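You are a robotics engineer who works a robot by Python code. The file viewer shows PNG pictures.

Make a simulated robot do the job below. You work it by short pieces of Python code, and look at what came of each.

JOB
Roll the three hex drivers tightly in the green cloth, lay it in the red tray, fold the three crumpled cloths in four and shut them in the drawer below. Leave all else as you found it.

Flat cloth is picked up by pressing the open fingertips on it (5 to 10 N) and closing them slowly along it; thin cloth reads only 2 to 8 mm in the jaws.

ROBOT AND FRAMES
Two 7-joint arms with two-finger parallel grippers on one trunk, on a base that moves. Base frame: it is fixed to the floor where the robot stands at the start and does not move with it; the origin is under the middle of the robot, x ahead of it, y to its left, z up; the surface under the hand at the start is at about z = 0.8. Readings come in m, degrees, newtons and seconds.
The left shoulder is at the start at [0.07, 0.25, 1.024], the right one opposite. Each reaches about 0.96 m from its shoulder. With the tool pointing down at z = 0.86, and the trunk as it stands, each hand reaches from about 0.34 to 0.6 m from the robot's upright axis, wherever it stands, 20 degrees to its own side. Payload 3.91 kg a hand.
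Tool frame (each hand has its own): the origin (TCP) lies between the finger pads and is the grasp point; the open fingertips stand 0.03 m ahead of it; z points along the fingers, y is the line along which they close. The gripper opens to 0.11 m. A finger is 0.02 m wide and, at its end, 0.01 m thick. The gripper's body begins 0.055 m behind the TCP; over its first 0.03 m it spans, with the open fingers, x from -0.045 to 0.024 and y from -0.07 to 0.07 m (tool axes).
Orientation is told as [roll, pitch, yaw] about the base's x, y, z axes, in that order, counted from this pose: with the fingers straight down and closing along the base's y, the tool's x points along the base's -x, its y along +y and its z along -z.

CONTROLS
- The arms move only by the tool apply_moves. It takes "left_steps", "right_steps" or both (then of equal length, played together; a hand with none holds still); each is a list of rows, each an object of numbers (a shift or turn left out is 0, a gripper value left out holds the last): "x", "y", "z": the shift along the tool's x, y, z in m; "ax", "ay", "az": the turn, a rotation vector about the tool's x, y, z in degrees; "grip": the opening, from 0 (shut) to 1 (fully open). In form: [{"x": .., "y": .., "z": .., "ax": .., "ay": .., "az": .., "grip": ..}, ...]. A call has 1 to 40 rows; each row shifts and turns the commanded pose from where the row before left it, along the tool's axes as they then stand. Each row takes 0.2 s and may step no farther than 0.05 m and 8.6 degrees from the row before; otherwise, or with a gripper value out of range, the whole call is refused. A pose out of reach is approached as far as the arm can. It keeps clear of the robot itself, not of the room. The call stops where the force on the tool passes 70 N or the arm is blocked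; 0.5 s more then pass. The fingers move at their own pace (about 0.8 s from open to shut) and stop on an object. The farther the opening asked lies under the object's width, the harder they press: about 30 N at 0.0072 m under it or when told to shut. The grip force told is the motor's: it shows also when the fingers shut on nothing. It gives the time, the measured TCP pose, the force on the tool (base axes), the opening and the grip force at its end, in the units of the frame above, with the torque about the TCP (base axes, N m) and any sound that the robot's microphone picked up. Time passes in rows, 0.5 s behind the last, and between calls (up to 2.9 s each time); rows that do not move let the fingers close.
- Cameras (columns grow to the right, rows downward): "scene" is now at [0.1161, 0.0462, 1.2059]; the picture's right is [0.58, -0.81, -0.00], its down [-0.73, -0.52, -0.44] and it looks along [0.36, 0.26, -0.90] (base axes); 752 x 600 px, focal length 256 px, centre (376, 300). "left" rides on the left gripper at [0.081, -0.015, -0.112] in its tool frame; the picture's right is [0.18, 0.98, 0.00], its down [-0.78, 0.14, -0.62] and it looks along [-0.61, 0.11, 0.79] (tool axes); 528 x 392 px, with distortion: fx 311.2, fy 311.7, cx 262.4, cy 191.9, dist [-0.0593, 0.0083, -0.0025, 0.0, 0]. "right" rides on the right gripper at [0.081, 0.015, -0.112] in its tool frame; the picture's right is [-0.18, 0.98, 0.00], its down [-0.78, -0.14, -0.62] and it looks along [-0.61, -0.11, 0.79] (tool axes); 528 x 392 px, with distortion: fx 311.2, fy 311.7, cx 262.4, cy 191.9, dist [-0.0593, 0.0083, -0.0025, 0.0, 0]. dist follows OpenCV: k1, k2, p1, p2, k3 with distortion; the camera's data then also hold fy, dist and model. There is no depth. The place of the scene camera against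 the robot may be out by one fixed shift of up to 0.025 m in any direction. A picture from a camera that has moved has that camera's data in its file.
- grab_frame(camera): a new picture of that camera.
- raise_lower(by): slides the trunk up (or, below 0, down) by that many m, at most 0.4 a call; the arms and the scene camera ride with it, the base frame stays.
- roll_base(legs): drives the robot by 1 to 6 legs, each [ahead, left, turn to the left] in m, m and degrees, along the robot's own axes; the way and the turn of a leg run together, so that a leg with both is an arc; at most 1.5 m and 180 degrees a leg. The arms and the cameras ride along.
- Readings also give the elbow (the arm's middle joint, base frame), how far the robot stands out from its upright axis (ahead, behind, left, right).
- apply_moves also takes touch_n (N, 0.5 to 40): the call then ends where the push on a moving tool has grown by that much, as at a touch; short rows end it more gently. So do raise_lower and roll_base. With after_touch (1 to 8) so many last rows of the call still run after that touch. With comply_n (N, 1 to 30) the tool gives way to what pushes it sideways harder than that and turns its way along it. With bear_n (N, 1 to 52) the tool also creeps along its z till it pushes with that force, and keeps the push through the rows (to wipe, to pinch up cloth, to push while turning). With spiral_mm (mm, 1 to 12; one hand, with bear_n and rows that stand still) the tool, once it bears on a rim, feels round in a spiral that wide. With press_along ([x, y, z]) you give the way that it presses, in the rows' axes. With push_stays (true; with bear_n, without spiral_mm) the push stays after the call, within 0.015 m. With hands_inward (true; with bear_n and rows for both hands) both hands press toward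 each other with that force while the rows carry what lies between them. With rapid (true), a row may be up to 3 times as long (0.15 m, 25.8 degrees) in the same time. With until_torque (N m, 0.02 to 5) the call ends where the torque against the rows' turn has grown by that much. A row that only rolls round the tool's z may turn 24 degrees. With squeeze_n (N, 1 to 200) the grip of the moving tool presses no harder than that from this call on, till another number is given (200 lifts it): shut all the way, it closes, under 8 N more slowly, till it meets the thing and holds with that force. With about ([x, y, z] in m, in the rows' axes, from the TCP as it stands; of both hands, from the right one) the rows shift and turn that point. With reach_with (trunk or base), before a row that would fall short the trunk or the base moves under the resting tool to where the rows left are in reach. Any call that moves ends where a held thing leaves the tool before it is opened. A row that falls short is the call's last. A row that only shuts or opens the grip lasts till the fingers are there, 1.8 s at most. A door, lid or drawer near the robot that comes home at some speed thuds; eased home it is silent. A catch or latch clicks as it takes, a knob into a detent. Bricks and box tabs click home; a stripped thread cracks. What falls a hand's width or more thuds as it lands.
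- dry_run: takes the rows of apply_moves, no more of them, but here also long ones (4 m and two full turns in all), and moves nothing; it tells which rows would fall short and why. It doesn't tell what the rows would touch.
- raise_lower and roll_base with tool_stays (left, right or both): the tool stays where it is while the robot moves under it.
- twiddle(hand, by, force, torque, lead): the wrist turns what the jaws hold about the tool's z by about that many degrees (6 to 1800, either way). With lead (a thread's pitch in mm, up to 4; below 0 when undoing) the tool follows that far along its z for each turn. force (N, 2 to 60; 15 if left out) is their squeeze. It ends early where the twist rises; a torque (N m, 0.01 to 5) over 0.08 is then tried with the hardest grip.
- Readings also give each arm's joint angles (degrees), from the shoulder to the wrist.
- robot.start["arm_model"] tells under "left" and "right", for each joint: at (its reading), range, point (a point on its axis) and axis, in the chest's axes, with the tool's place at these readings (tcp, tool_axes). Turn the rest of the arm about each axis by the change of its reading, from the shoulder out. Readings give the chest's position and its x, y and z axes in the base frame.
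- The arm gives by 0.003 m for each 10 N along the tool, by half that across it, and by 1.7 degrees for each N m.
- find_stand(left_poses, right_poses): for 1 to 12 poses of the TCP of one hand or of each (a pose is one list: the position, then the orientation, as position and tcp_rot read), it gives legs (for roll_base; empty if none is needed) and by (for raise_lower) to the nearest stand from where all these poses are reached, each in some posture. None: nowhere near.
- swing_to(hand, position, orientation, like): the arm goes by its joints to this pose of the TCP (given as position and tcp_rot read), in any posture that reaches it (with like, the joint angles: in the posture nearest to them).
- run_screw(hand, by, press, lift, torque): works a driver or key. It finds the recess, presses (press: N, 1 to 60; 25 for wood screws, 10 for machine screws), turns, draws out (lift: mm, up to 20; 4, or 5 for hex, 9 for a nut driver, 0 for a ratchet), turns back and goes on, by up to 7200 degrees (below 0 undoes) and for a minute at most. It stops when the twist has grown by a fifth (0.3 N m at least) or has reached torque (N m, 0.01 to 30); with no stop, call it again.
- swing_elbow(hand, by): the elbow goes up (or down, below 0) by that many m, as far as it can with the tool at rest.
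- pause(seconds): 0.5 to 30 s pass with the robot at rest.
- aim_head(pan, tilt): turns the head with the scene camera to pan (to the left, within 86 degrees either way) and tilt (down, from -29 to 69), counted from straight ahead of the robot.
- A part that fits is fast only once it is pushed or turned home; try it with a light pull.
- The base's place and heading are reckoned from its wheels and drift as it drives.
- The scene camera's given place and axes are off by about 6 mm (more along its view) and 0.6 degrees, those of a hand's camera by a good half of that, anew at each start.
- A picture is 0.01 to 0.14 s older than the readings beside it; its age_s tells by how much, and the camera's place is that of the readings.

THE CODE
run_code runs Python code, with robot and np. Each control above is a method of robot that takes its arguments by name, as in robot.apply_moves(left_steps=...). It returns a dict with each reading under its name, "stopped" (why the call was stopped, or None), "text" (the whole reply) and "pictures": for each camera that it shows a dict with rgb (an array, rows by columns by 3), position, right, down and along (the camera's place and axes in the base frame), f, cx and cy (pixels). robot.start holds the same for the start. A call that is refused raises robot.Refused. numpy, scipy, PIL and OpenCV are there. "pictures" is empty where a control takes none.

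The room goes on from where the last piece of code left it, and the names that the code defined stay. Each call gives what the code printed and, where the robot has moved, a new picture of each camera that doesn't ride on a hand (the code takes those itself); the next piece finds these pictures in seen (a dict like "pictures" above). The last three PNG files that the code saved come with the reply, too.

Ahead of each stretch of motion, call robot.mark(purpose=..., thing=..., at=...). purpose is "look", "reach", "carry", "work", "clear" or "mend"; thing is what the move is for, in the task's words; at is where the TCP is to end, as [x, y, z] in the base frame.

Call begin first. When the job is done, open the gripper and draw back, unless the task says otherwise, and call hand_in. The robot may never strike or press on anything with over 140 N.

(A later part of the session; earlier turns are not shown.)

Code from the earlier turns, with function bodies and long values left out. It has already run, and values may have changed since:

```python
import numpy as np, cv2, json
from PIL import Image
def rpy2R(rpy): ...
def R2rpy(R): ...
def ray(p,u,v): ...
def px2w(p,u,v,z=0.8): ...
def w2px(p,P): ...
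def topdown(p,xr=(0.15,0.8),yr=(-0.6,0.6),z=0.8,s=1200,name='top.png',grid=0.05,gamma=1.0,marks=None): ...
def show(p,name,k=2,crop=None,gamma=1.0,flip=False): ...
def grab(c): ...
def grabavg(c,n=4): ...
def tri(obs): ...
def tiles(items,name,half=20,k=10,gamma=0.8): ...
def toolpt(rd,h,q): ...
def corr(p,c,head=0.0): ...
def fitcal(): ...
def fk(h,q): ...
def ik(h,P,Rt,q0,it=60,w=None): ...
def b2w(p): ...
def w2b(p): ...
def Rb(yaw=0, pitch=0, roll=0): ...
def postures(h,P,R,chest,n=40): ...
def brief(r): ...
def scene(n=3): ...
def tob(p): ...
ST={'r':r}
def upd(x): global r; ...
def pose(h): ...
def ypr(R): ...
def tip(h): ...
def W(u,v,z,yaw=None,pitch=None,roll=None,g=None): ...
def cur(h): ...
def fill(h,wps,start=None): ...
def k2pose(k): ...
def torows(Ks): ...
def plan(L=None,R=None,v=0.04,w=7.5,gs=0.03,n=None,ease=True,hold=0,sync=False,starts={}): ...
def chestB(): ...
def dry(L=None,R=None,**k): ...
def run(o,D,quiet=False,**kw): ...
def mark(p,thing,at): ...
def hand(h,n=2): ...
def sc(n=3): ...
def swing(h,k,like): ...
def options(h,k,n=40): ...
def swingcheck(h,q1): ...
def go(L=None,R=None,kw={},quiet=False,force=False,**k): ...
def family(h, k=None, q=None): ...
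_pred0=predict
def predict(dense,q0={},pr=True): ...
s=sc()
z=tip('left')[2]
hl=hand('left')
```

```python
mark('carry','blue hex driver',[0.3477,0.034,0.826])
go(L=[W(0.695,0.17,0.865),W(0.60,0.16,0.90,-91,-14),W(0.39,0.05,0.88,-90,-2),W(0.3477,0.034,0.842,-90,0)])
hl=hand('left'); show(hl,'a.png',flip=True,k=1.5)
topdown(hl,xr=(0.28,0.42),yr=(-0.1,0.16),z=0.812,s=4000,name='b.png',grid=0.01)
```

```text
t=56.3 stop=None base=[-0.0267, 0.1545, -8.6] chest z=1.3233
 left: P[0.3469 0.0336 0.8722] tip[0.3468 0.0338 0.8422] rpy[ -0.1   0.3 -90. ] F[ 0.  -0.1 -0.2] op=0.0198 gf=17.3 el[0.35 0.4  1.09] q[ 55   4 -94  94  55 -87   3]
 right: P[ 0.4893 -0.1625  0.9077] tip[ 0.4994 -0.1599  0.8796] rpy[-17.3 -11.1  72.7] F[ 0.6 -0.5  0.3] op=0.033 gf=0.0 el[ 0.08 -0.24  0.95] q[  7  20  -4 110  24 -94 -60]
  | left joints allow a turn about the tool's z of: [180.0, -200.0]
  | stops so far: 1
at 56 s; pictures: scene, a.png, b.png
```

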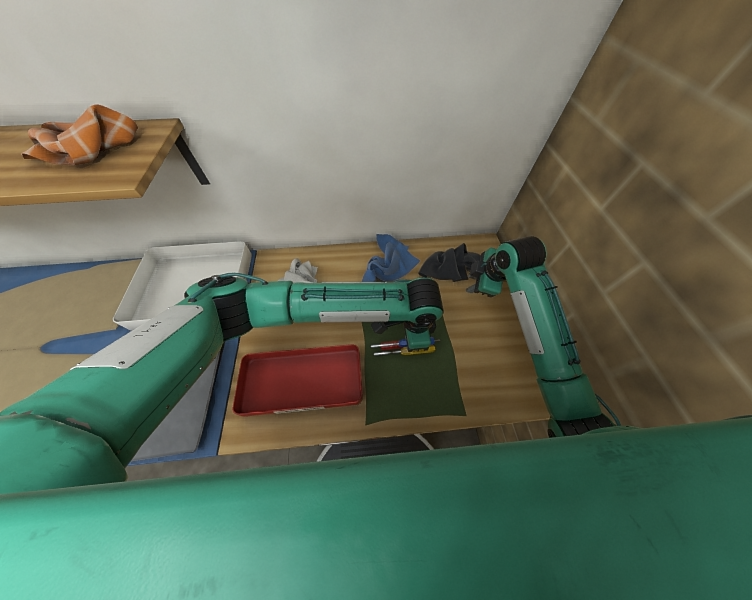

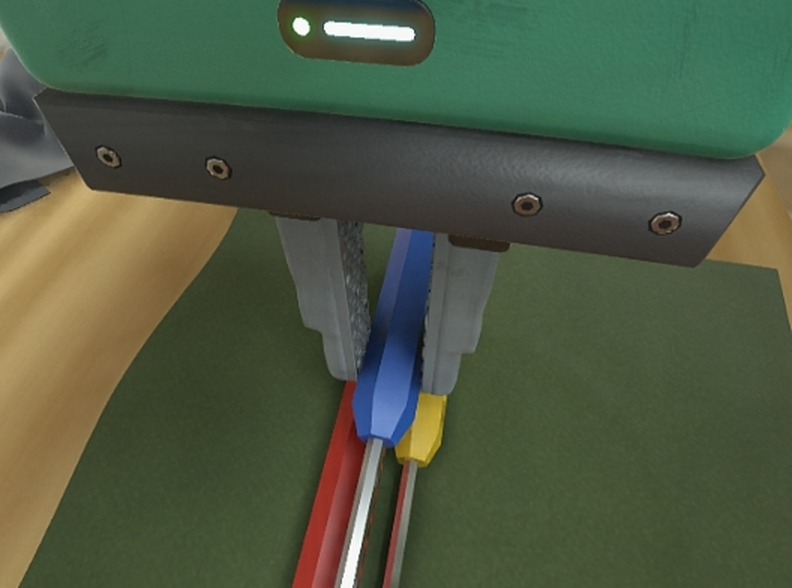

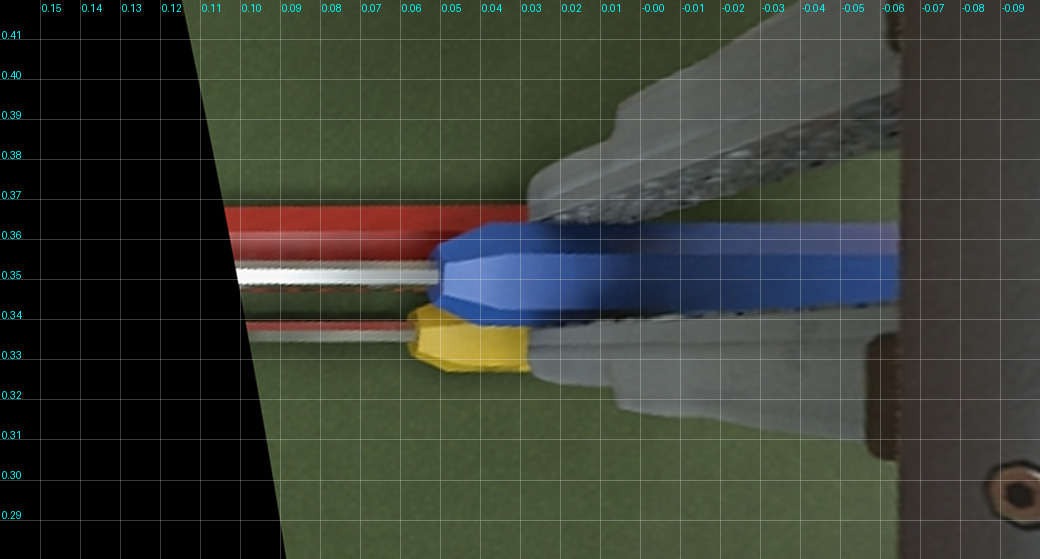

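```python
go(L=[W(0.3475,0.034,0.8275)],v=0.003,ease=False,kw=dict(touch_n=1.5))
hl=hand('left'); show(hl,'a.png',flip=True,k=1.5)
mark('clear','blue hex driver',[0.3475,0.034,0.86])
go(L=[W(None,None,None,g=0.03)],n=3,hold=1,ease=False)
hl=hand('left'); show(hl,'b.png',flip=True,k=1.5)
for vl,vr in ((0.133,-0.056),(0.118,-0.041)):
    o,D=dry(L=[W(0.35,0.036,0.865),W(0.43,0.12,0.87,-40),W(0.455,vl,0.83,0,0,0,0.036)],R=[W(0.48,-0.13,0.87,40,-10,2),W(0.452,vr,0.83,0,0,0,0.036)])
```

```text
t=57.6 stop=None base=[-0.0267, 0.1545, -8.6] chest z=1.3233
 left: P[0.3478 0.0342 0.8582] tip[0.3477 0.0343 0.8282] rpy[ -0.1   0.3 -90. ] F[-0.1 -0.1  0. ] op=0.0198 gf=17.2 el[0.34 0.4  1.09] q[ 54   4 -95  93  54 -86   2]
 right: P[ 0.4892 -0.1624  0.9077] tip[ 0.4993 -0.1598  0.8796] rpy[-17.3 -11.1  72.7] F[ 0.7 -0.4  0.3] op=0.033 gf=0.0 el[ 0.08 -0.24  0.95] q[  7  20  -4 110  24 -94 -60]
  | left joints allow a turn about the tool's z of: [180.0, -200.0]
  | stops so far: 1
t=58.6 stop=None base=[-0.0267, 0.1545, -8.6] chest z=1.3233
 left: P[0.3476 0.0335 0.8575] tip[0.3475 0.0337 0.8275] rpy[ -0.1   0.3 -90. ] F[ 0.2 -0.1  0.2] op=0.03 gf=0.1 el[0.34 0.4  1.09] q[ 54   3 -95  93  54 -86   2]
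 right: P[ 0.4893 -0.1624  0.9077] tip[ 0.4994 -0.1598  0.8796] rpy[-17.3 -11.1  72.7] F[ 0.7 -0.4  0.3] op=0.033 gf=0.1 el[ 0.08 -0.24  0.95] q[  7  20  -4 110  24 -94 -60]
  | left joints allow a turn about the tool's z of: [180.0, -200.0]
  | stops so far: 1
17 rows: every row is in reach
 model left err 0.0002 elbow v 0.4 0.48 zmin 1.06 j6 92 end [0.31 0.47 1.06] [ 46.  14. -75.  89.  48. -91.  69.]
 model right err 0.0002 elbow v -0.24 -0.06 zmin 0.93 j6 112 end [ 0.1  -0.06  0.93] [   9.   -7.   -1.  102.   -7. -111.   -0.]
  shelf distance 0.198
17 rows: every row is in reach
 model left err 0.0002 elbow v 0.4 0.48 zmin 1.06 j6 92 end [0.31 0.46 1.06] [ 47.  12. -75.  87.  48. -91.  69.]
 model right err 0.0001 elbow v -0.24 -0.05 zmin 0.93 j6 111 end [ 0.1  -0.05  0.93] [   9.   -8.   -3.  102.   -8. -111.    1.]
  shelf distance 0.197
at 59 s; pictures: scene, a.png, b.png
```

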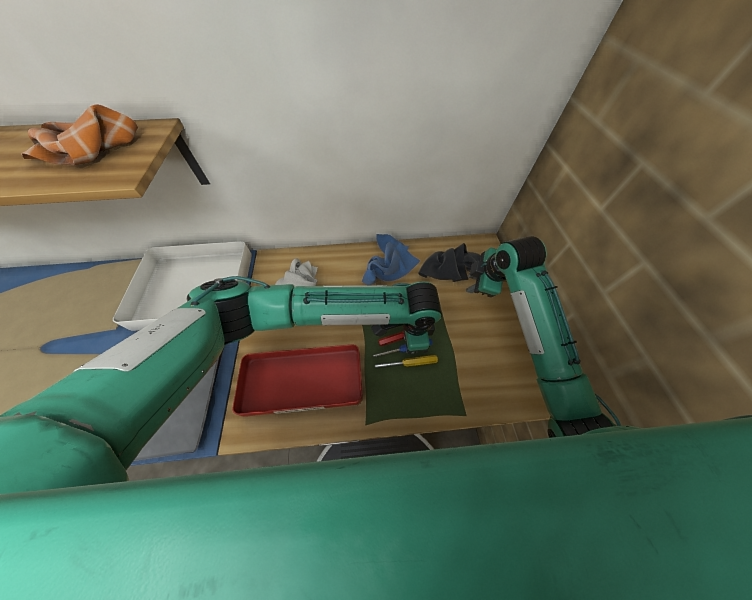

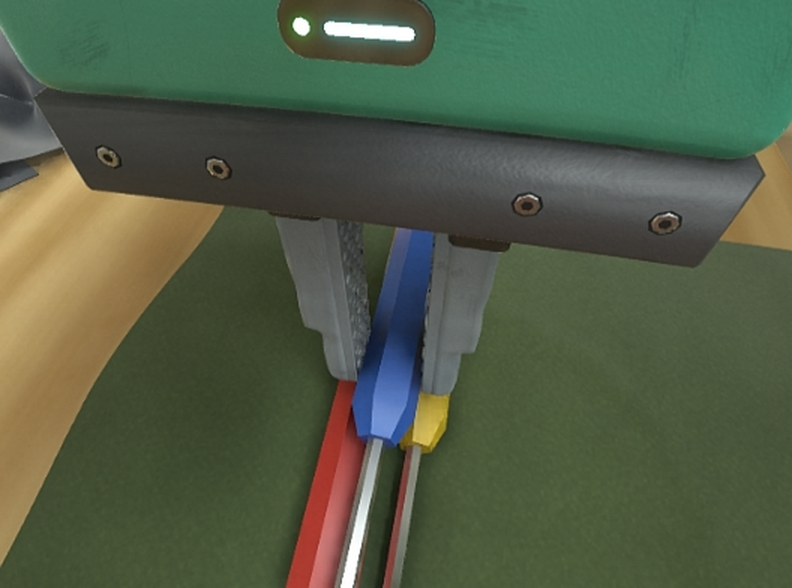

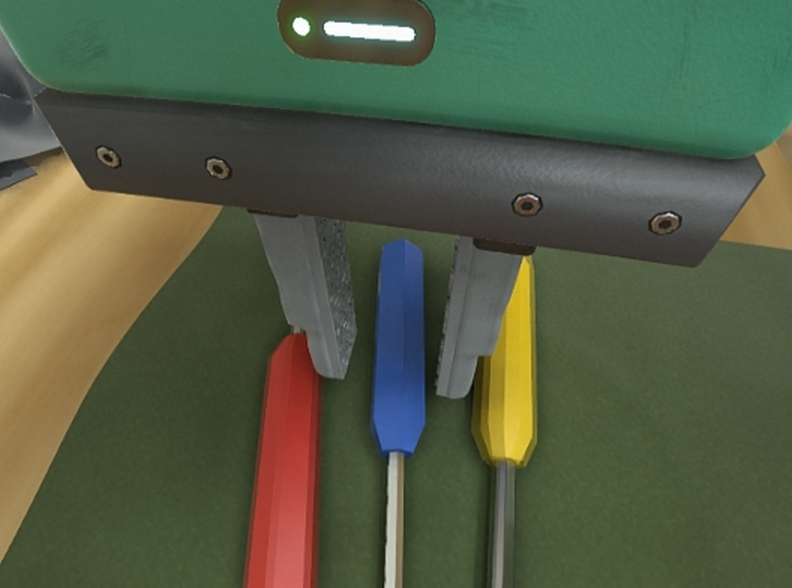

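```python
hl=hand('left'); s=sc(); hr=hand('right')
topdown(hl,xr=(0.26,0.44),yr=(-0.1,0.16),z=0.812,s=4000,name='b.png',grid=0.01)
topdown(s,xr=(0.14,0.5),yr=(-0.12,0.2),z=0.811,s=2500,name='c.png',grid=0.02)
show(hr,'a.png',flip=True,k=1.5)
```

```text
at 59 s; pictures: b.png, c.png, a.png
```

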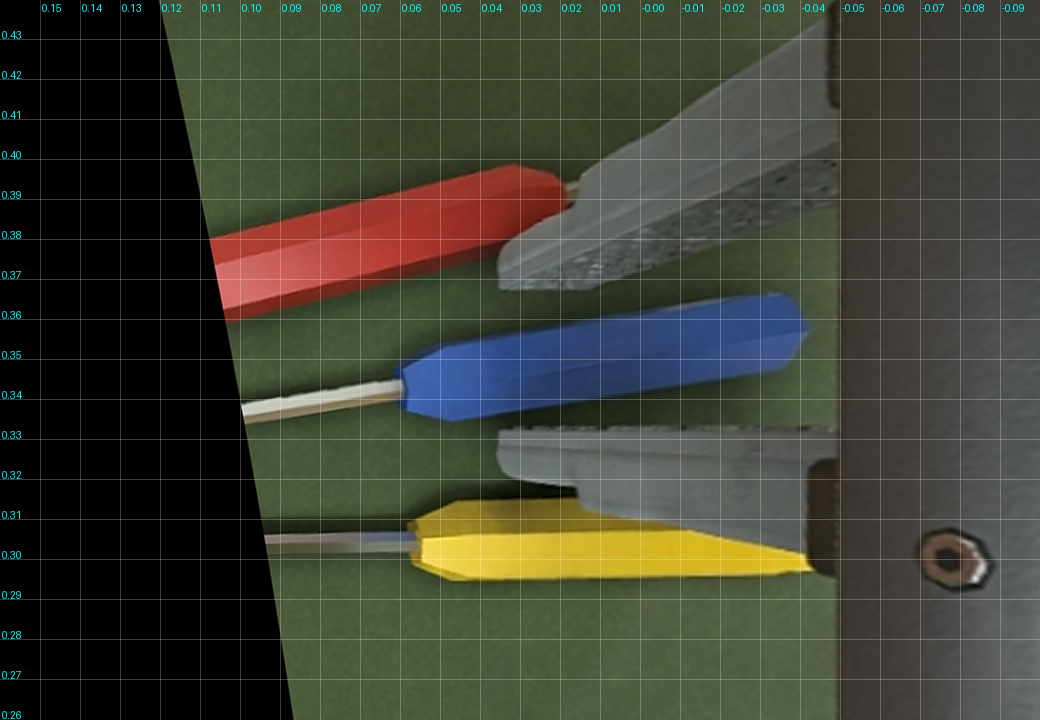

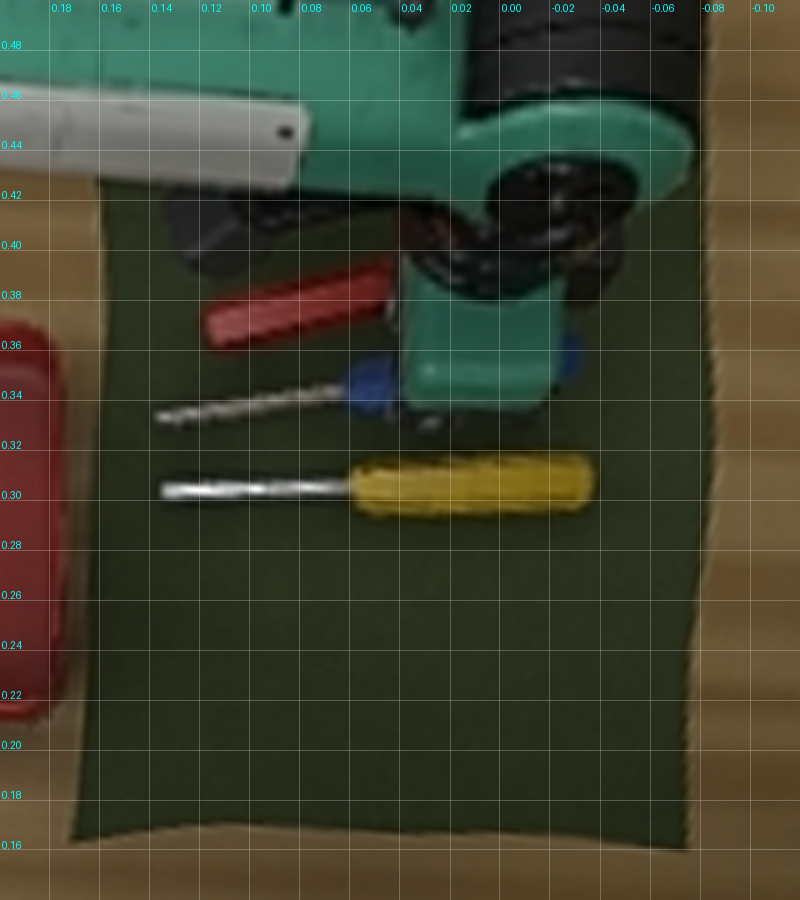

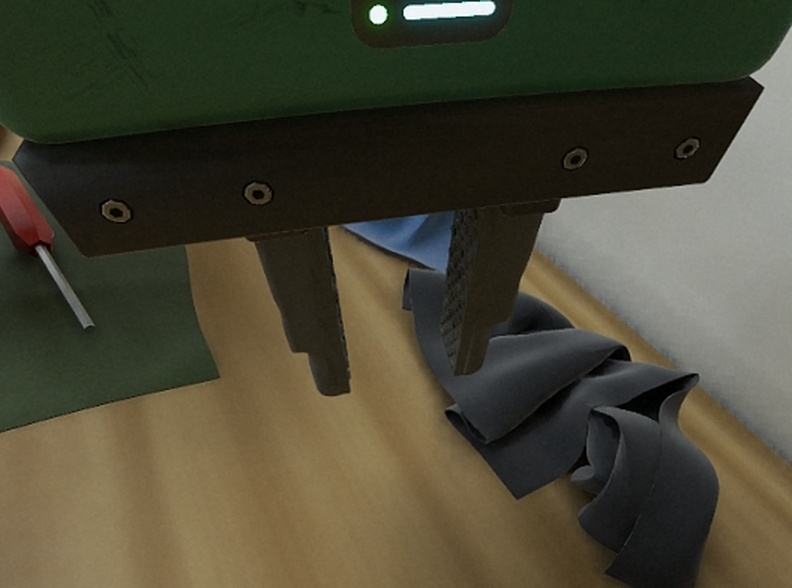

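```python
mark('mend','blue and yellow hex drivers',[0.314,0.012,0.805])
go(L=[W(0.34,0.025,0.834,g=0.055),W(0.329,0.012,0.830,g=0.078),W(0.329,0.012,0.805)],v=0.015,gs=0.018,quiet=True)
go(L=[W(0.314,0.012,0.805,g=0.041)],n=8,ease=False,hold=1,kw=dict(squeeze_n=10))
mark('mend','red hex driver',[0.378,0.06,0.805])
go(L=[W(0.314,0.012,0.806,g=0.048),W(0.316,0.014,0.835),W(0.381,0.06,0.835,g=0.046),W(0.381,0.06,0.805)],v=0.02,gs=0.006,quiet=True)
go(L=[W(0.378,0.06,0.805,g=0.019)],n=6,ease=False,hold=1)
hl=hand('left'); s=sc()
topdown(hl,xr=(0.26,0.48),yr=(-0.1,0.16),z=0.812,s=3500,name='b.png',grid=0.01)
```

```text
t=62.9 stop=None base=[-0.0267, 0.1545, -8.6] chest z=1.3237
 left: P[0.3137 0.0117 0.836 ] tip[0.3137 0.0116 0.806 ] rpy[ -0.1  -0.1 -90. ] F[0.1 0.1 0.2] op=0.0453 gf=0.1 el[0.33 0.38 1.07] q[ 52   0 -97  91  51 -85   6]
 right: P[ 0.4893 -0.1625  0.9076] tip[ 0.4994 -0.1598  0.8795] rpy[-17.2 -11.1  72.7] F[ 0.7 -0.6  0.2] op=0.033 gf=0.0 el[ 0.08 -0.24  0.95] q[  7  20  -4 110  24 -94 -60]
  | left joints allow a turn about the tool's z of: [190.0, -190.0]
  | stops so far: 1
t=68.0 stop=None base=[-0.0267, 0.1545, -8.6] chest z=1.3226
 left: P[0.3782 0.0601 0.8348] tip[0.3781 0.0602 0.8048] rpy[ -0.2   0.2 -90. ] F[ 0.3 -0.2  0.1] op=0.0204 gf=6.0 el[0.34 0.42 1.09] q[ 55   6 -95  90  55 -82  -2]
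 right: P[ 0.4893 -0.1624  0.9077] tip[ 0.4994 -0.1598  0.8796] rpy[-17.3 -11.1  72.7] F[ 0.6 -0.4  0. ] op=0.033 gf=0.0 el[ 0.08 -0.24  0.95] q[  7  20  -4 110  24 -94 -60]
  | left joints allow a turn about the tool's z of: [180.0, -210.0]
  | stops so far: 1
at 68 s; pictures: scene, b.png
```

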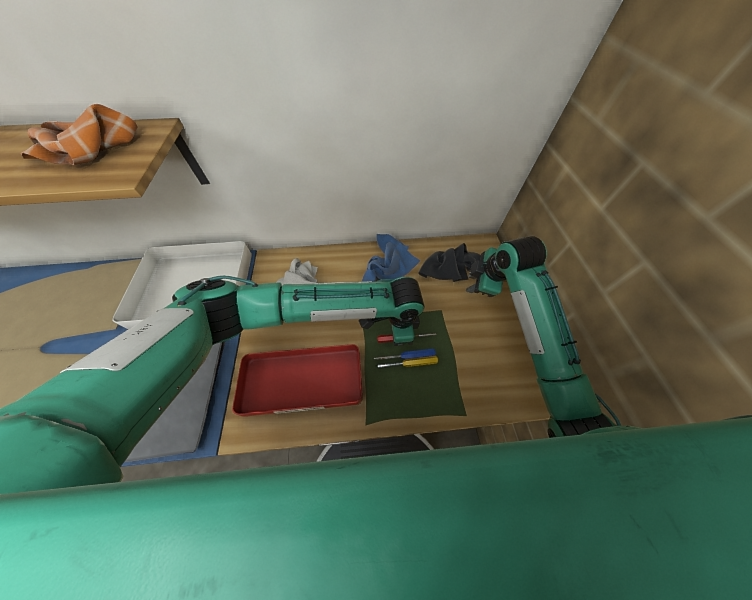

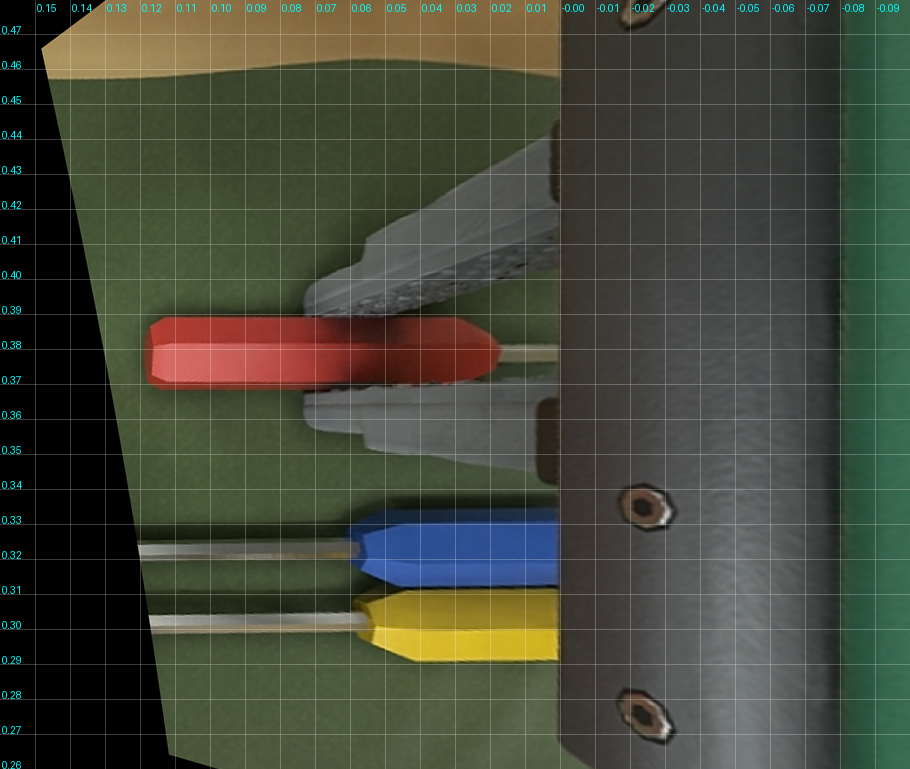

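```python
mark('clear','red hex driver',[0.378,0.06,0.84])
go(L=[W(None,None,None,g=0.03)],n=2,ease=False,quiet=True)
mark('reach','green cloth',[0.453,0.133,0.803])
go(L=[W(0.378,0.06,0.84),W(0.43,0.118,0.855,-40),W(0.453,0.133,0.822,0,0,0,0.036)],R=[W(0.48,-0.125,0.865,40,-10,2),W(0.450,-0.056,0.822,0,0,0,0.036)])
hl=hand('left'); hr=hand('right')
topdown(hl,xr=(0.37,0.5),yr=(0.06,0.2),z=0.802,s=4000,name='a.png',grid=0.01)
topdown(hr,xr=(0.37,0.5),yr=(-0.12,0.02),z=0.802,s=4000,name='b.png',grid=0.01)
```

```text
t=73.3 stop=None base=[-0.0267, 0.1545, -8.6] chest z=1.3231
 left: P[0.4535 0.1334 0.8512] tip[0.4534 0.1334 0.8212] rpy[-0.1  0.2  0.1] F[-0.   0.1  0.3] op=0.0345 gf=0.1 el[0.31 0.47 1.06] q[ 46  14 -76  89  48 -90  69]
 right: P[ 0.4504 -0.0566  0.8522] tip[ 0.4504 -0.0566  0.8222] rpy[0.1 0.  0.2] F[ 0.3  0.1 -0.1] op=0.036 gf=0.1 el[ 0.09 -0.06  0.93] q[   8   -6   -1  102   -6 -110    0]
  | left joints allow a turn about the tool's z of: [250.0, -130.0]
  | right joints allow a turn about the tool's z of: [10.0, -230.0]
  | stops so far: 1
at 73 s; pictures: scene, a.png, b.png
```

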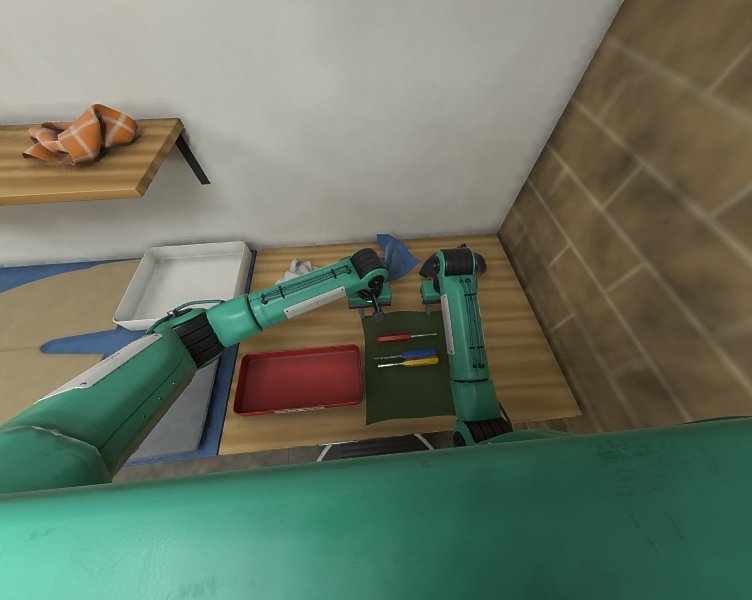

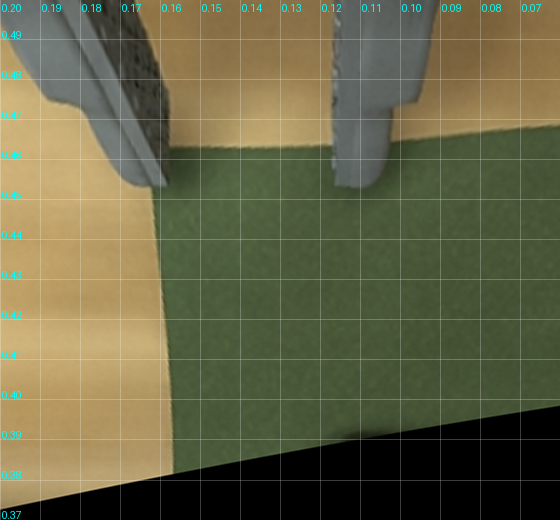

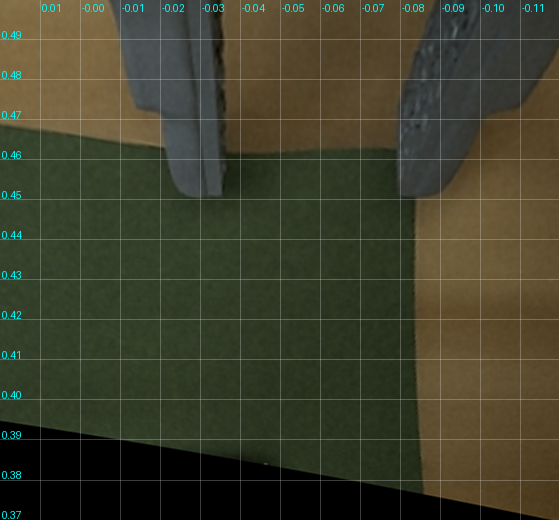

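```python
def pinch(hs,shift={},N=7,nclose=8,pre=3,sq=25,quiet=False):
    # press the open tips down and close slowly; shift: bench-frame drift of the TCP while closing
    o={}; D={}
    for h in hs:
        k=cur(h); g=k[6]; Ks=[k.copy() for i in range(pre+1)]
        s=np.array(list(shift.get(h,(0,0)))+[0])
        for i in range(1,nclose+1):
            a=k.copy(); a[:3]+=s*i/nclose; a[6]=g*(1-i/nclose); Ks.append(a)
        Ks+= [Ks[-1].copy()]*2
        D[h]=np.array(Ks); o[h+'_steps']=torows(D[h])
    return run(o,D,quiet,bear_n=N,squeeze_n=sq)
go(L=[W(0.454,0.133,0.803)],R=[W(0.454,-0.054,0.803)],v=0.01,quiet=True)
mark('work','green cloth',[0.454,0.118,0.802])
pinch(['left','right'],{'left':(0,-0.014),'right':(0,0.014)})
hl=hand('left'); hr=hand('right')
def both(name='a.png',k=1.4,gamma=0.75):
    ims=[]
    for h in ('left','right'):
        p=hand(h,1); ST['h'+h]=p
        im=(255*(p['rgb']/255.)**gamma).astype(np.uint8)
        ims.append(Image.fromarray(im).crop((0,0,528,290)).rotate(180).resize((int(528*k),int(290*k)),Image.LANCZOS))
    O=Image.new('RGB',(ims[0].width*2+6,ims[0].height)); O.paste(ims[0],(0,0)); O.paste(ims[1],(ims[0].width+6,0)); O.save(name)
both()
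```

```text
t=77.2 stop=None base=[-0.0267, 0.1545, -8.6] chest z=1.3231
 left: P[0.4537 0.1201 0.8323] tip[0.4537 0.12   0.8023] rpy[-0.3  0.1 -0.1] F[-0.1  1.5  6.6] op=0.0018 gf=29.8 el[0.3  0.46 1.05] q[ 45  12 -76  85  46 -88  68]
 right: P[ 0.4537 -0.0418  0.8317] tip[ 0.4538 -0.0419  0.8017] rpy[-0.2 -0.1  0.1] F[-0.3 -1.5  6.6] op=0.0021 gf=30.3 el[ 0.09 -0.05  0.93] q[   8   -7   -2   99   -7 -107    1]
  | left joints allow a turn about the tool's z of: [250.0, -130.0]
  | right joints allow a turn about the tool's z of: [10.0, -230.0]
  | stops so far: 1
at 77 s; pictures: scene, a.png
```

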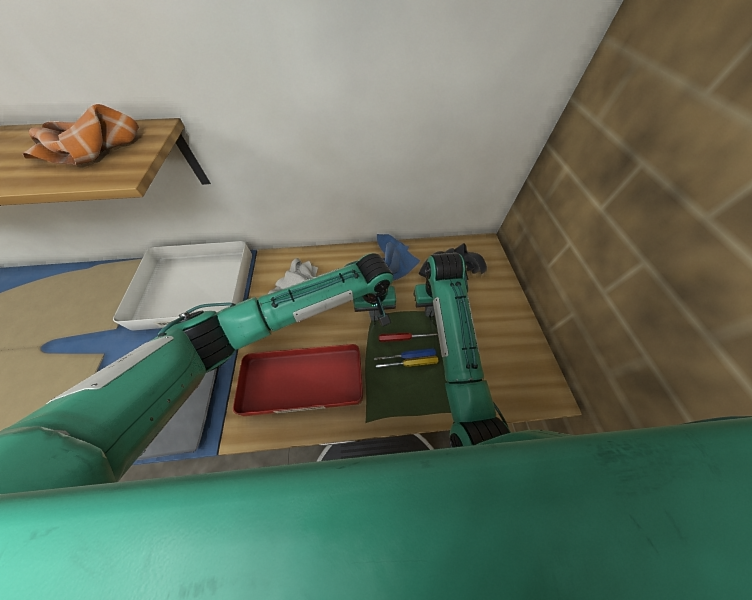

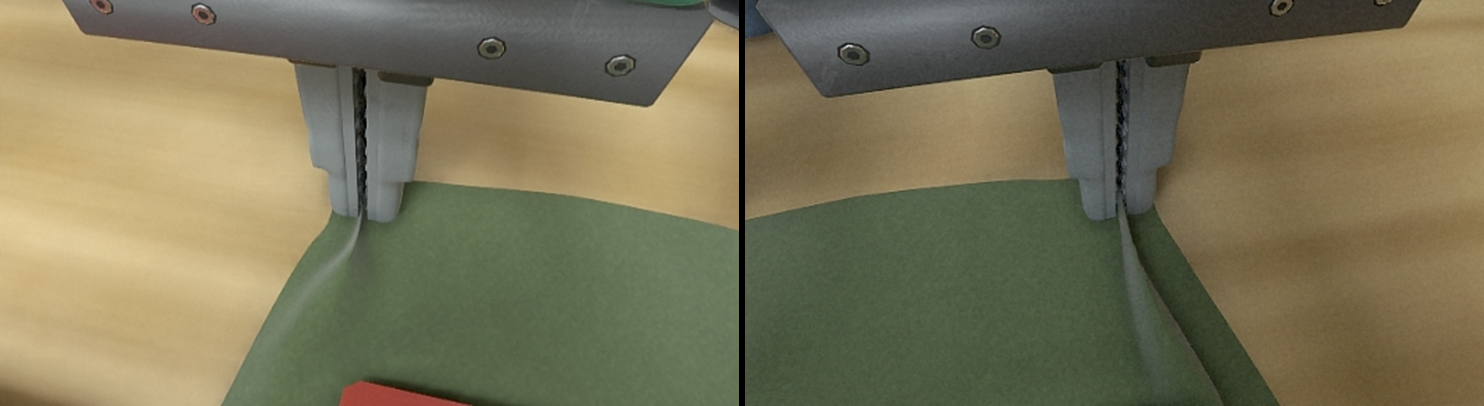

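```python
mark('work','green cloth',[0.352,0.12,0.832])
arc=[(0.452,0.815,-3),(0.44,0.838,-9),(0.42,0.854,-15),(0.396,0.86,-21),(0.368,0.851,-27),(0.351,0.833,-30)]
go(L=[W(u,0.121,z,0,p) for u,z,p in arc],R=[W(u,-0.043,z,0,p) for u,z,p in arc],v=0.014,w=5,sync=True)
both()
s=sc(); show(s,'b.png',k=5,crop=(320,270,500,430),gamma=0.7)
```

```text
t=80.2 stop=None base=[-0.0267, 0.1545, -8.6] chest z=1.3233
 left: P[0.336  0.1208 0.8566] tip[0.3508 0.1206 0.8305] rpy[ -0.3 -29.6  -0. ] F[-0.1  0.1  0.2] op=0.0018 gf=30.4 el[0.26 0.49 1.02] q[ 39  16 -92 112   8 -95  93]
 right: P[ 0.3368 -0.0413  0.8565] tip[ 0.3517 -0.0414  0.8304] rpy[ -0.1 -29.7  -0.2] F[ 0.9 -0.4  0. ] op=0.0021 gf=30.3 el[-0.12 -0.07  0.95] q[-23  -4  -8 127 -10 -75   4]
  | left joints allow a turn about the tool's z of: [320.0, -140.0]
  | right joints allow a turn about the tool's z of: [10.0, -300.0]
  | stops so far: 1
at 80 s; pictures: scene, a.png, b.png
```

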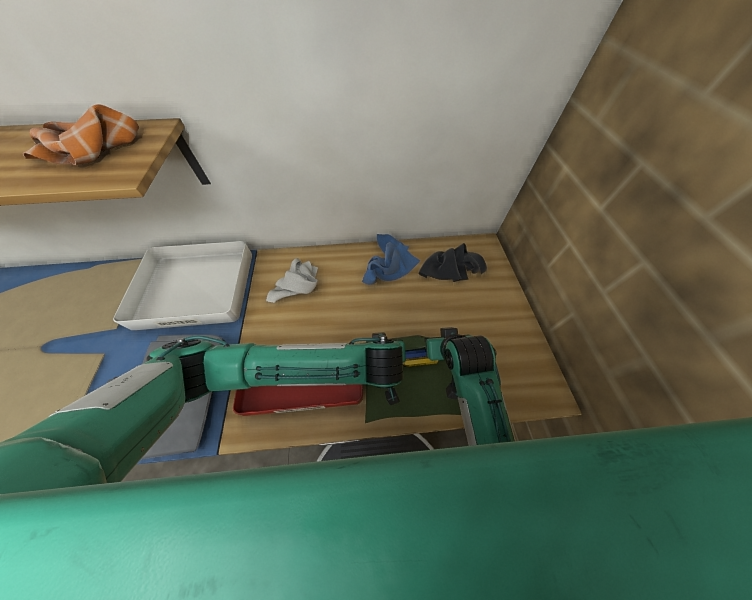

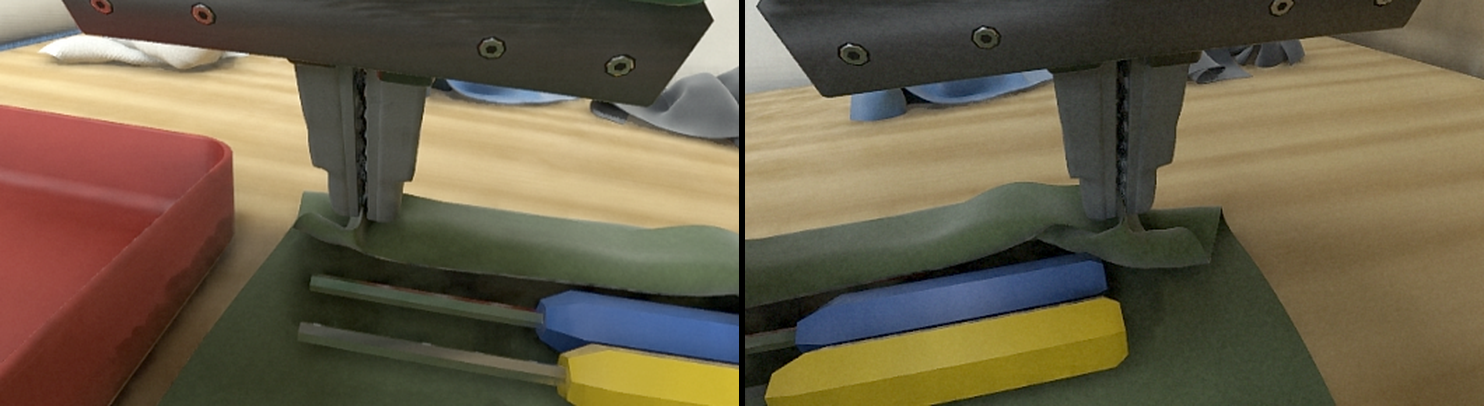

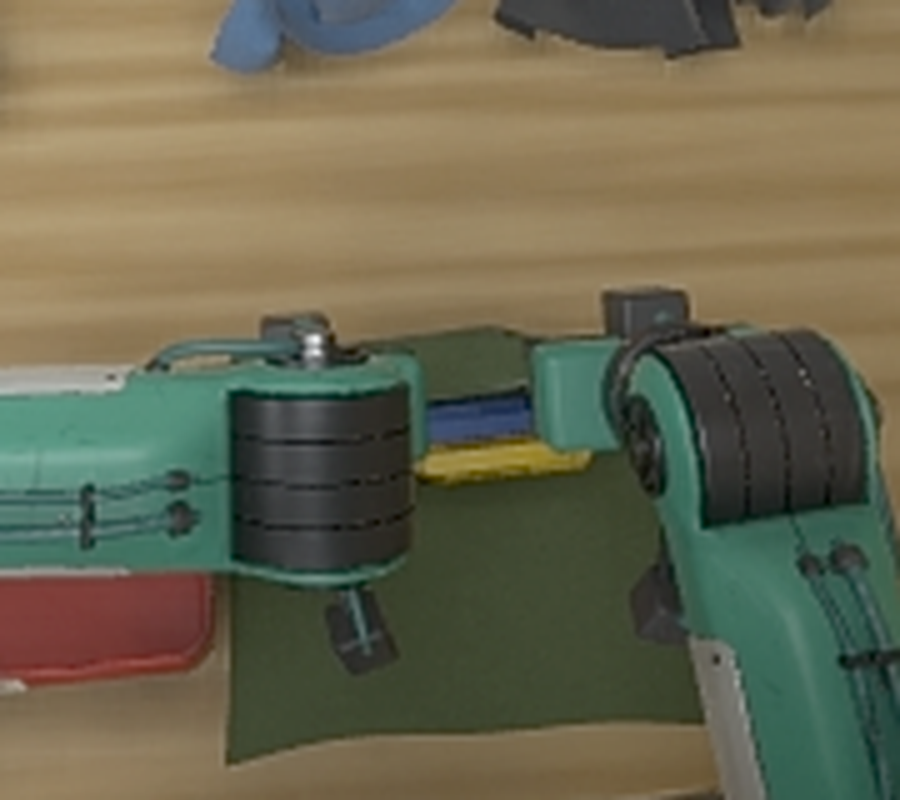

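```python
hl=hand('left',3); hr=hand('right',3)
show(hl,'a.png',k=4,crop=(0,40,380,200),gamma=0.65,flip=True)
show(hr,'b.png',k=4,crop=(148,40,528,200),gamma=0.65,flip=True)
```

```text
at 80 s; pictures: a.png, b.png
```

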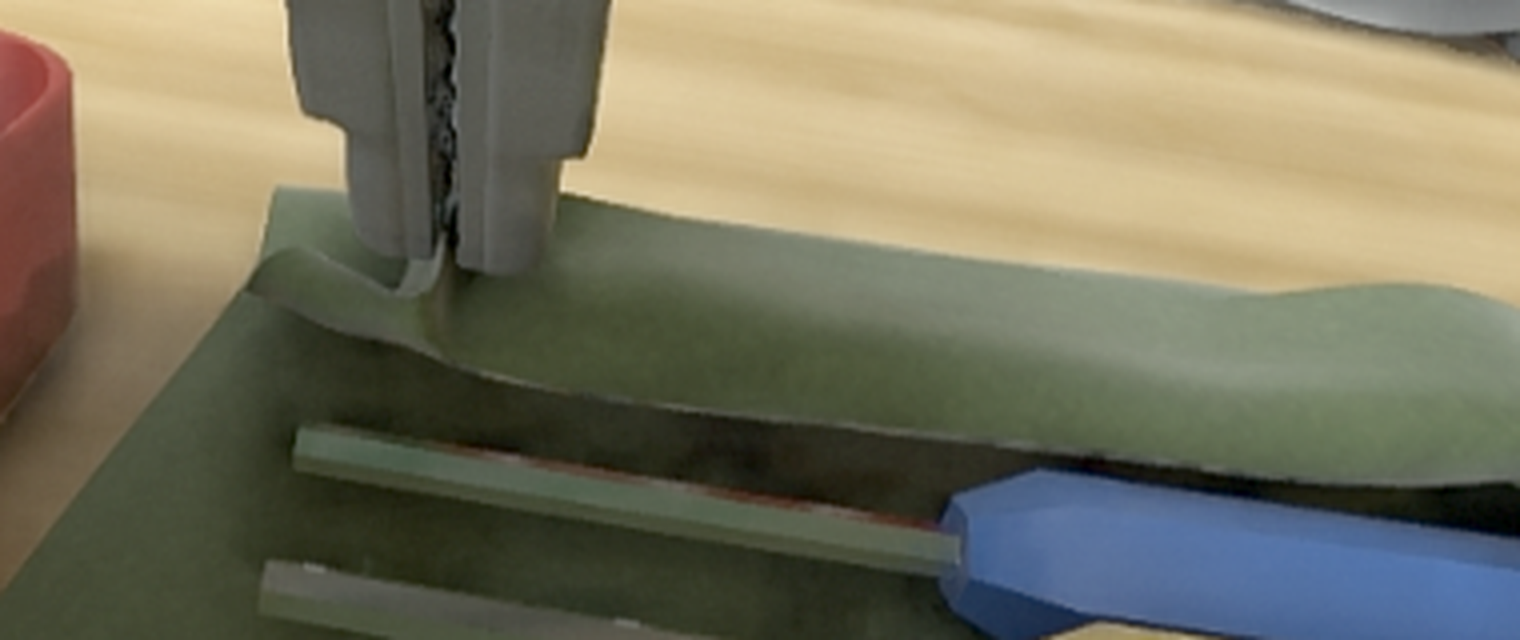

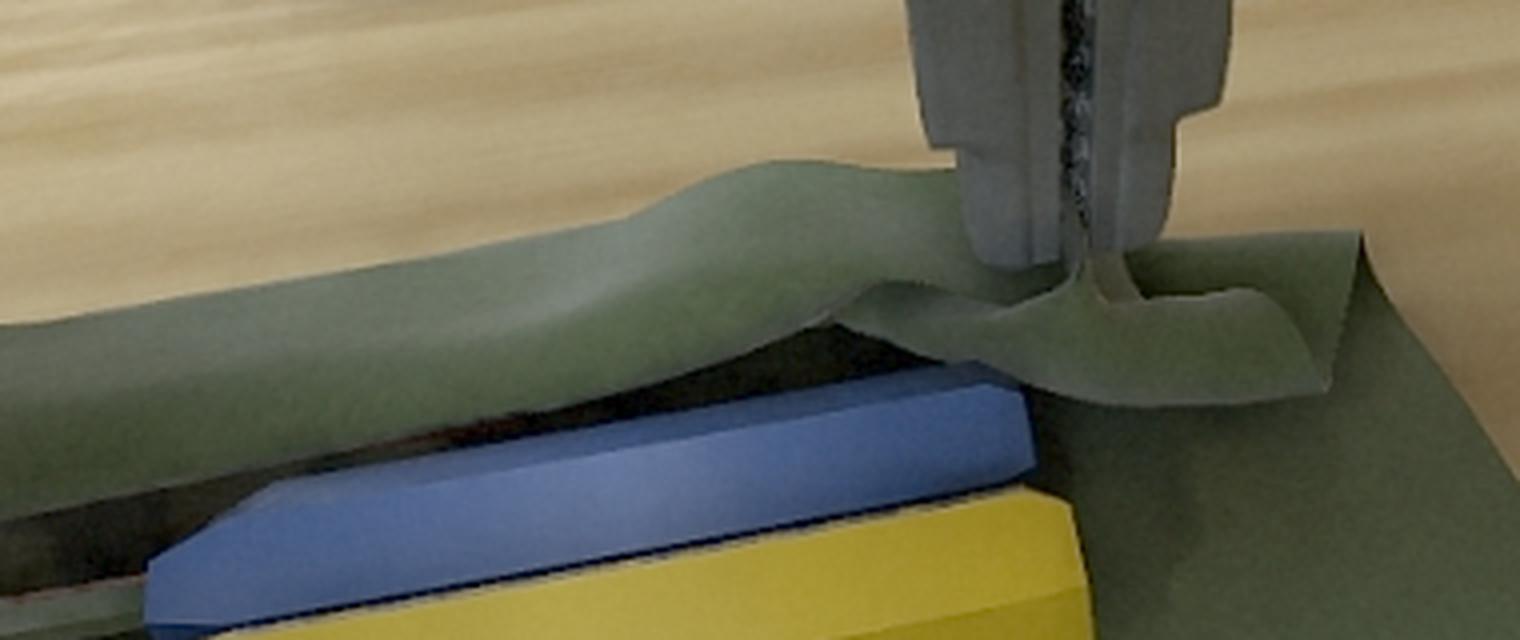

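```python
def uz(obs):
    A=[];b=[]
    for p,u,v in obs:
        d=ray(p,u,v); o=p['position']; n=np.array([d[2],-d[0]]); n/=np.linalg.norm(n); A.append(n); b.append(n@o[[0,2]])
    return np.linalg.lstsq(np.array(A),np.array(b),rcond=None)[0].round(4)
print('edge',uz([(s,414,349.3),(hr,500,74)]))
print('back',uz([(s,408,336.5),(hr,500,121)]))
for z in (0.802,0.81,0.82): print(z,'fold end R',px2w(hr,188,141.2,z).round(3),'corner R',px2w(hr,196,102,z).round(3),'fold L',px2w(hl,311,153,z).round(3),'edge mid',px2w(hl,150,92,z).round(3))
print('blue',px2w(hl,143,68,0.812).round(3), 'yellow',px2w(hl,315,53,0.812).round(3))
```

```text
edge [0.3352 0.8185]
back [0.3729 0.8223]
0.802 fold end R [ 0.373 -0.09   0.802] corner R [ 0.338 -0.072  0.802] fold L [0.394 0.159 0.802] edge mid [0.357 0.055 0.802]
0.81 fold end R [ 0.361 -0.086  0.81 ] corner R [ 0.329 -0.069  0.81 ] fold L [0.381 0.156 0.81 ] edge mid [0.346 0.058 0.81 ]
0.82 fold end R [ 0.346 -0.08   0.82 ] corner R [ 0.317 -0.064  0.82 ] fold L [0.364 0.151 0.82 ] edge mid [0.333 0.063 0.82 ]
blue [0.327 0.059 0.812] yellow [0.3   0.133 0.812]
at 80 s; pictures: none, as the robot has not moved
```

```python
mark('clear','green cloth',[0.34,0.12,0.86])
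go(L=[W(0.348,0.122,0.831,g=0.022)],R=[W(0.348,-0.044,0.831,g=0.022)],n=3,hold=1,ease=False,quiet=True)
mark('reach','red hex driver in the cloth',[0.365,0.077,0.81])
o,D=dry(L=[W(0.338,0.123,0.86,0,-28),W(0.36,0.10,0.88,-45,-8,0,0.03),W(0.374,0.077,0.85,-90,15,0,0.044)],R=[W(0.338,-0.045,0.86,0,-28),W(0.39,-0.11,0.88,5,-24),W(0.44,-0.17,0.88,10,-20)])
```

```text
18 rows: every row is in reach
 model left err 0.0 elbow v 0.44 0.49 zmin 1.02 j6 99 end [0.35 0.44 1.11] [ 57.   8. -90.  87.  73. -87. -11.]
 model right err 0.0002 elbow v -0.16 -0.07 zmin 0.92 j6 99 end [ 0.03 -0.16  0.93] [ -1.   8.   5. 119.   9. -99. -11.]
  shelf distance 0.189
at 81 s; pictures: scene
```

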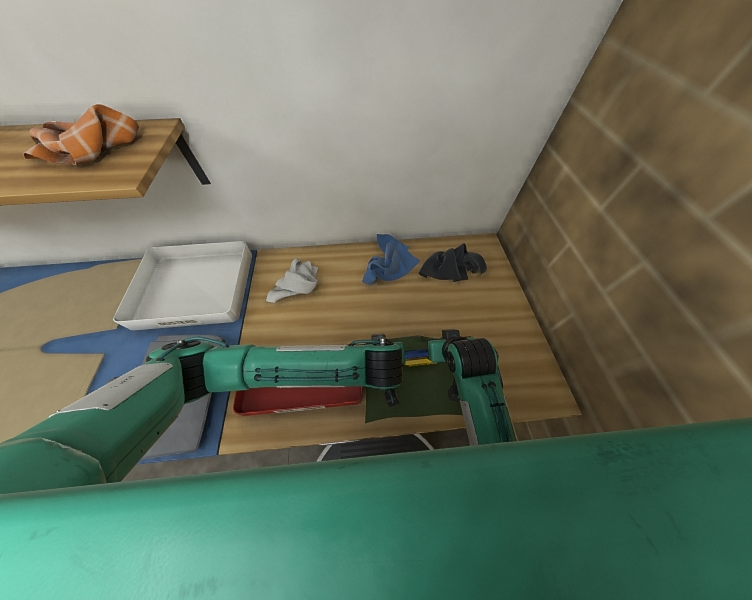

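```python
both('a.png')
Lw=[W(0.338,0.123,0.86,0,-28),W(0.36,0.10,0.88,-45,-8,0,0.03),W(0.374,0.077,0.85,-90,15,0,0.044)]
for Rw in ([W(0.338,-0.045,0.86,0,-28),W(0.37,-0.10,0.875,35,-20),W(0.39,-0.145,0.86,70,-15)],[W(0.338,-0.045,0.86,0,-28),W(0.37,-0.10,0.875,25,-22),W(0.40,-0.14,0.86,50,-18)]):
    o,D=dry(L=Lw,R=Rw)
```

```text
18 rows: every row is in reach
 model left err 0.0 elbow v 0.44 0.49 zmin 1.02 j6 99 end [0.35 0.44 1.11] [ 57.   8. -90.  87.  73. -87. -11.]
 model right err 0.0002 elbow v -0.28 -0.07 zmin 0.93 j6 98 end [ 0.01 -0.28  0.96] [ -5.  27. -11. 123.  21. -96. -47.]
 GUARD ['right elbow at wall']
  shelf distance 0.189
18 rows: every row is in reach
 model left err 0.0 elbow v 0.44 0.49 zmin 1.02 j6 99 end [0.35 0.44 1.11] [ 57.   8. -90.  87.  73. -87. -11.]
 model right err 0.0002 elbow v -0.24 -0.07 zmin 0.93 j6 96 end [-0.   -0.24  0.95] [ -6.  20.  -7. 122.  15. -95. -34.]
  shelf distance 0.189
at 81 s; pictures: scene, a.png
```

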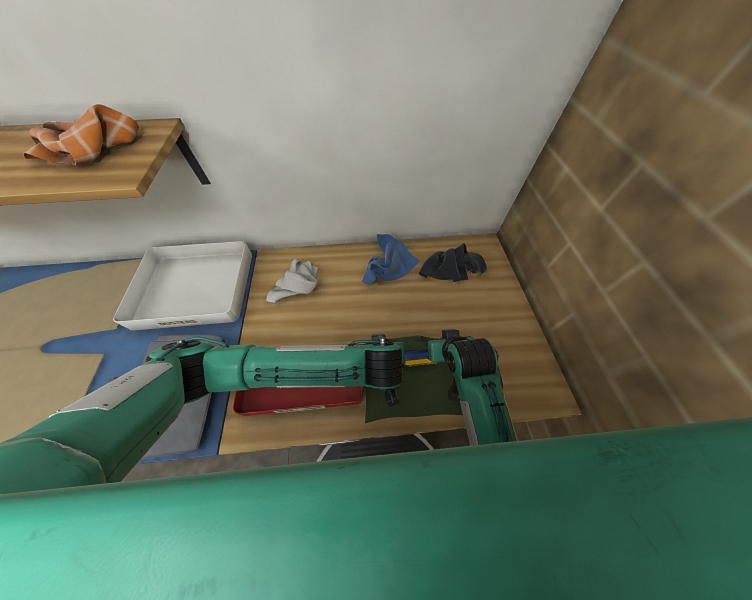

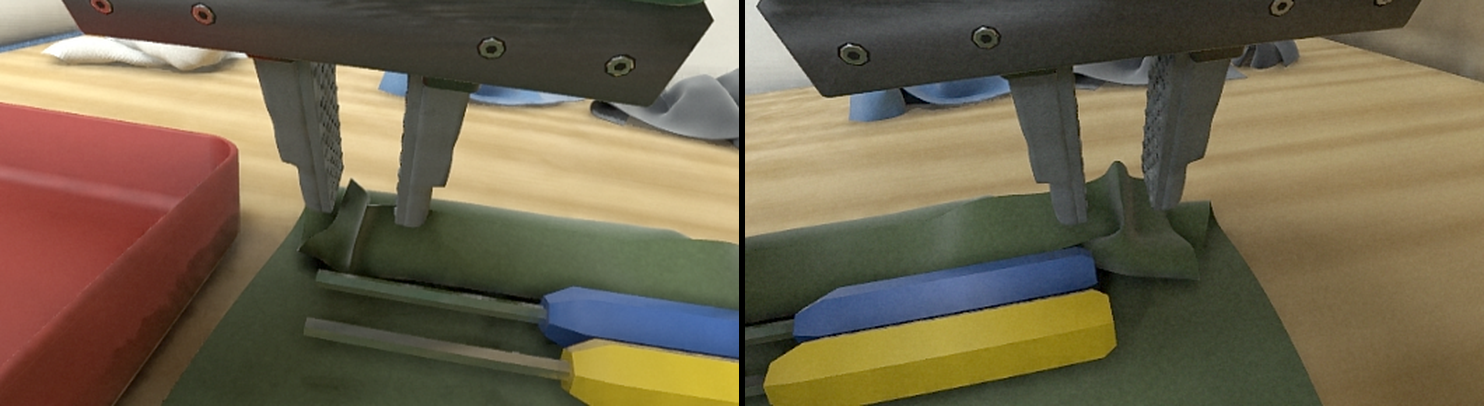

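```python
go(L=Lw,R=[W(0.338,-0.045,0.86,0,-28),W(0.37,-0.10,0.875,25,-22),W(0.395,-0.135,0.86,45,-18)])
hl=hand('left',3); hr=hand('right',3); s=sc()
show(hl,'a.png',k=2.6,crop=(0,0,528,290),gamma=0.65,flip=True)
show(hr,'b.png',k=2.6,crop=(0,0,528,290),gamma=0.6,flip=True)
topdown(hl,xr=(0.26,0.42),yr=(-0.1,0.17),z=0.812,s=4000,name='c.png',grid=0.01,gamma=0.7)
```

```text
t=85.0 stop=None base=[-0.0267, 0.1545, -8.6] chest z=1.3234
 left: P[0.3825 0.0758 0.8784] tip[0.3746 0.0759 0.8495] rpy[-15.3   0.2 -89.9] F[-0.1 -0.3 -0.1] op=0.0429 gf=0.1 el[0.35 0.44 1.11] q[ 57   8 -89  88  72 -88 -10]
 right: P[ 0.3867 -0.1347  0.8876] tip[ 0.396  -0.1348  0.8591] rpy[-13.  -12.6  46.4] F[ 0.4 -0.1 -0.3] op=0.0219 gf=0.0 el[-0.01 -0.23  0.94] q[ -7  19  -6 124  14 -95 -30]
  | left joints allow a turn about the tool's z of: [160.0, -200.0]
  | right joints allow a turn about the tool's z of: [80.0, -190.0]
  | stops so far: 1
at 85 s; pictures: scene, a.png, b.png, c.png
```

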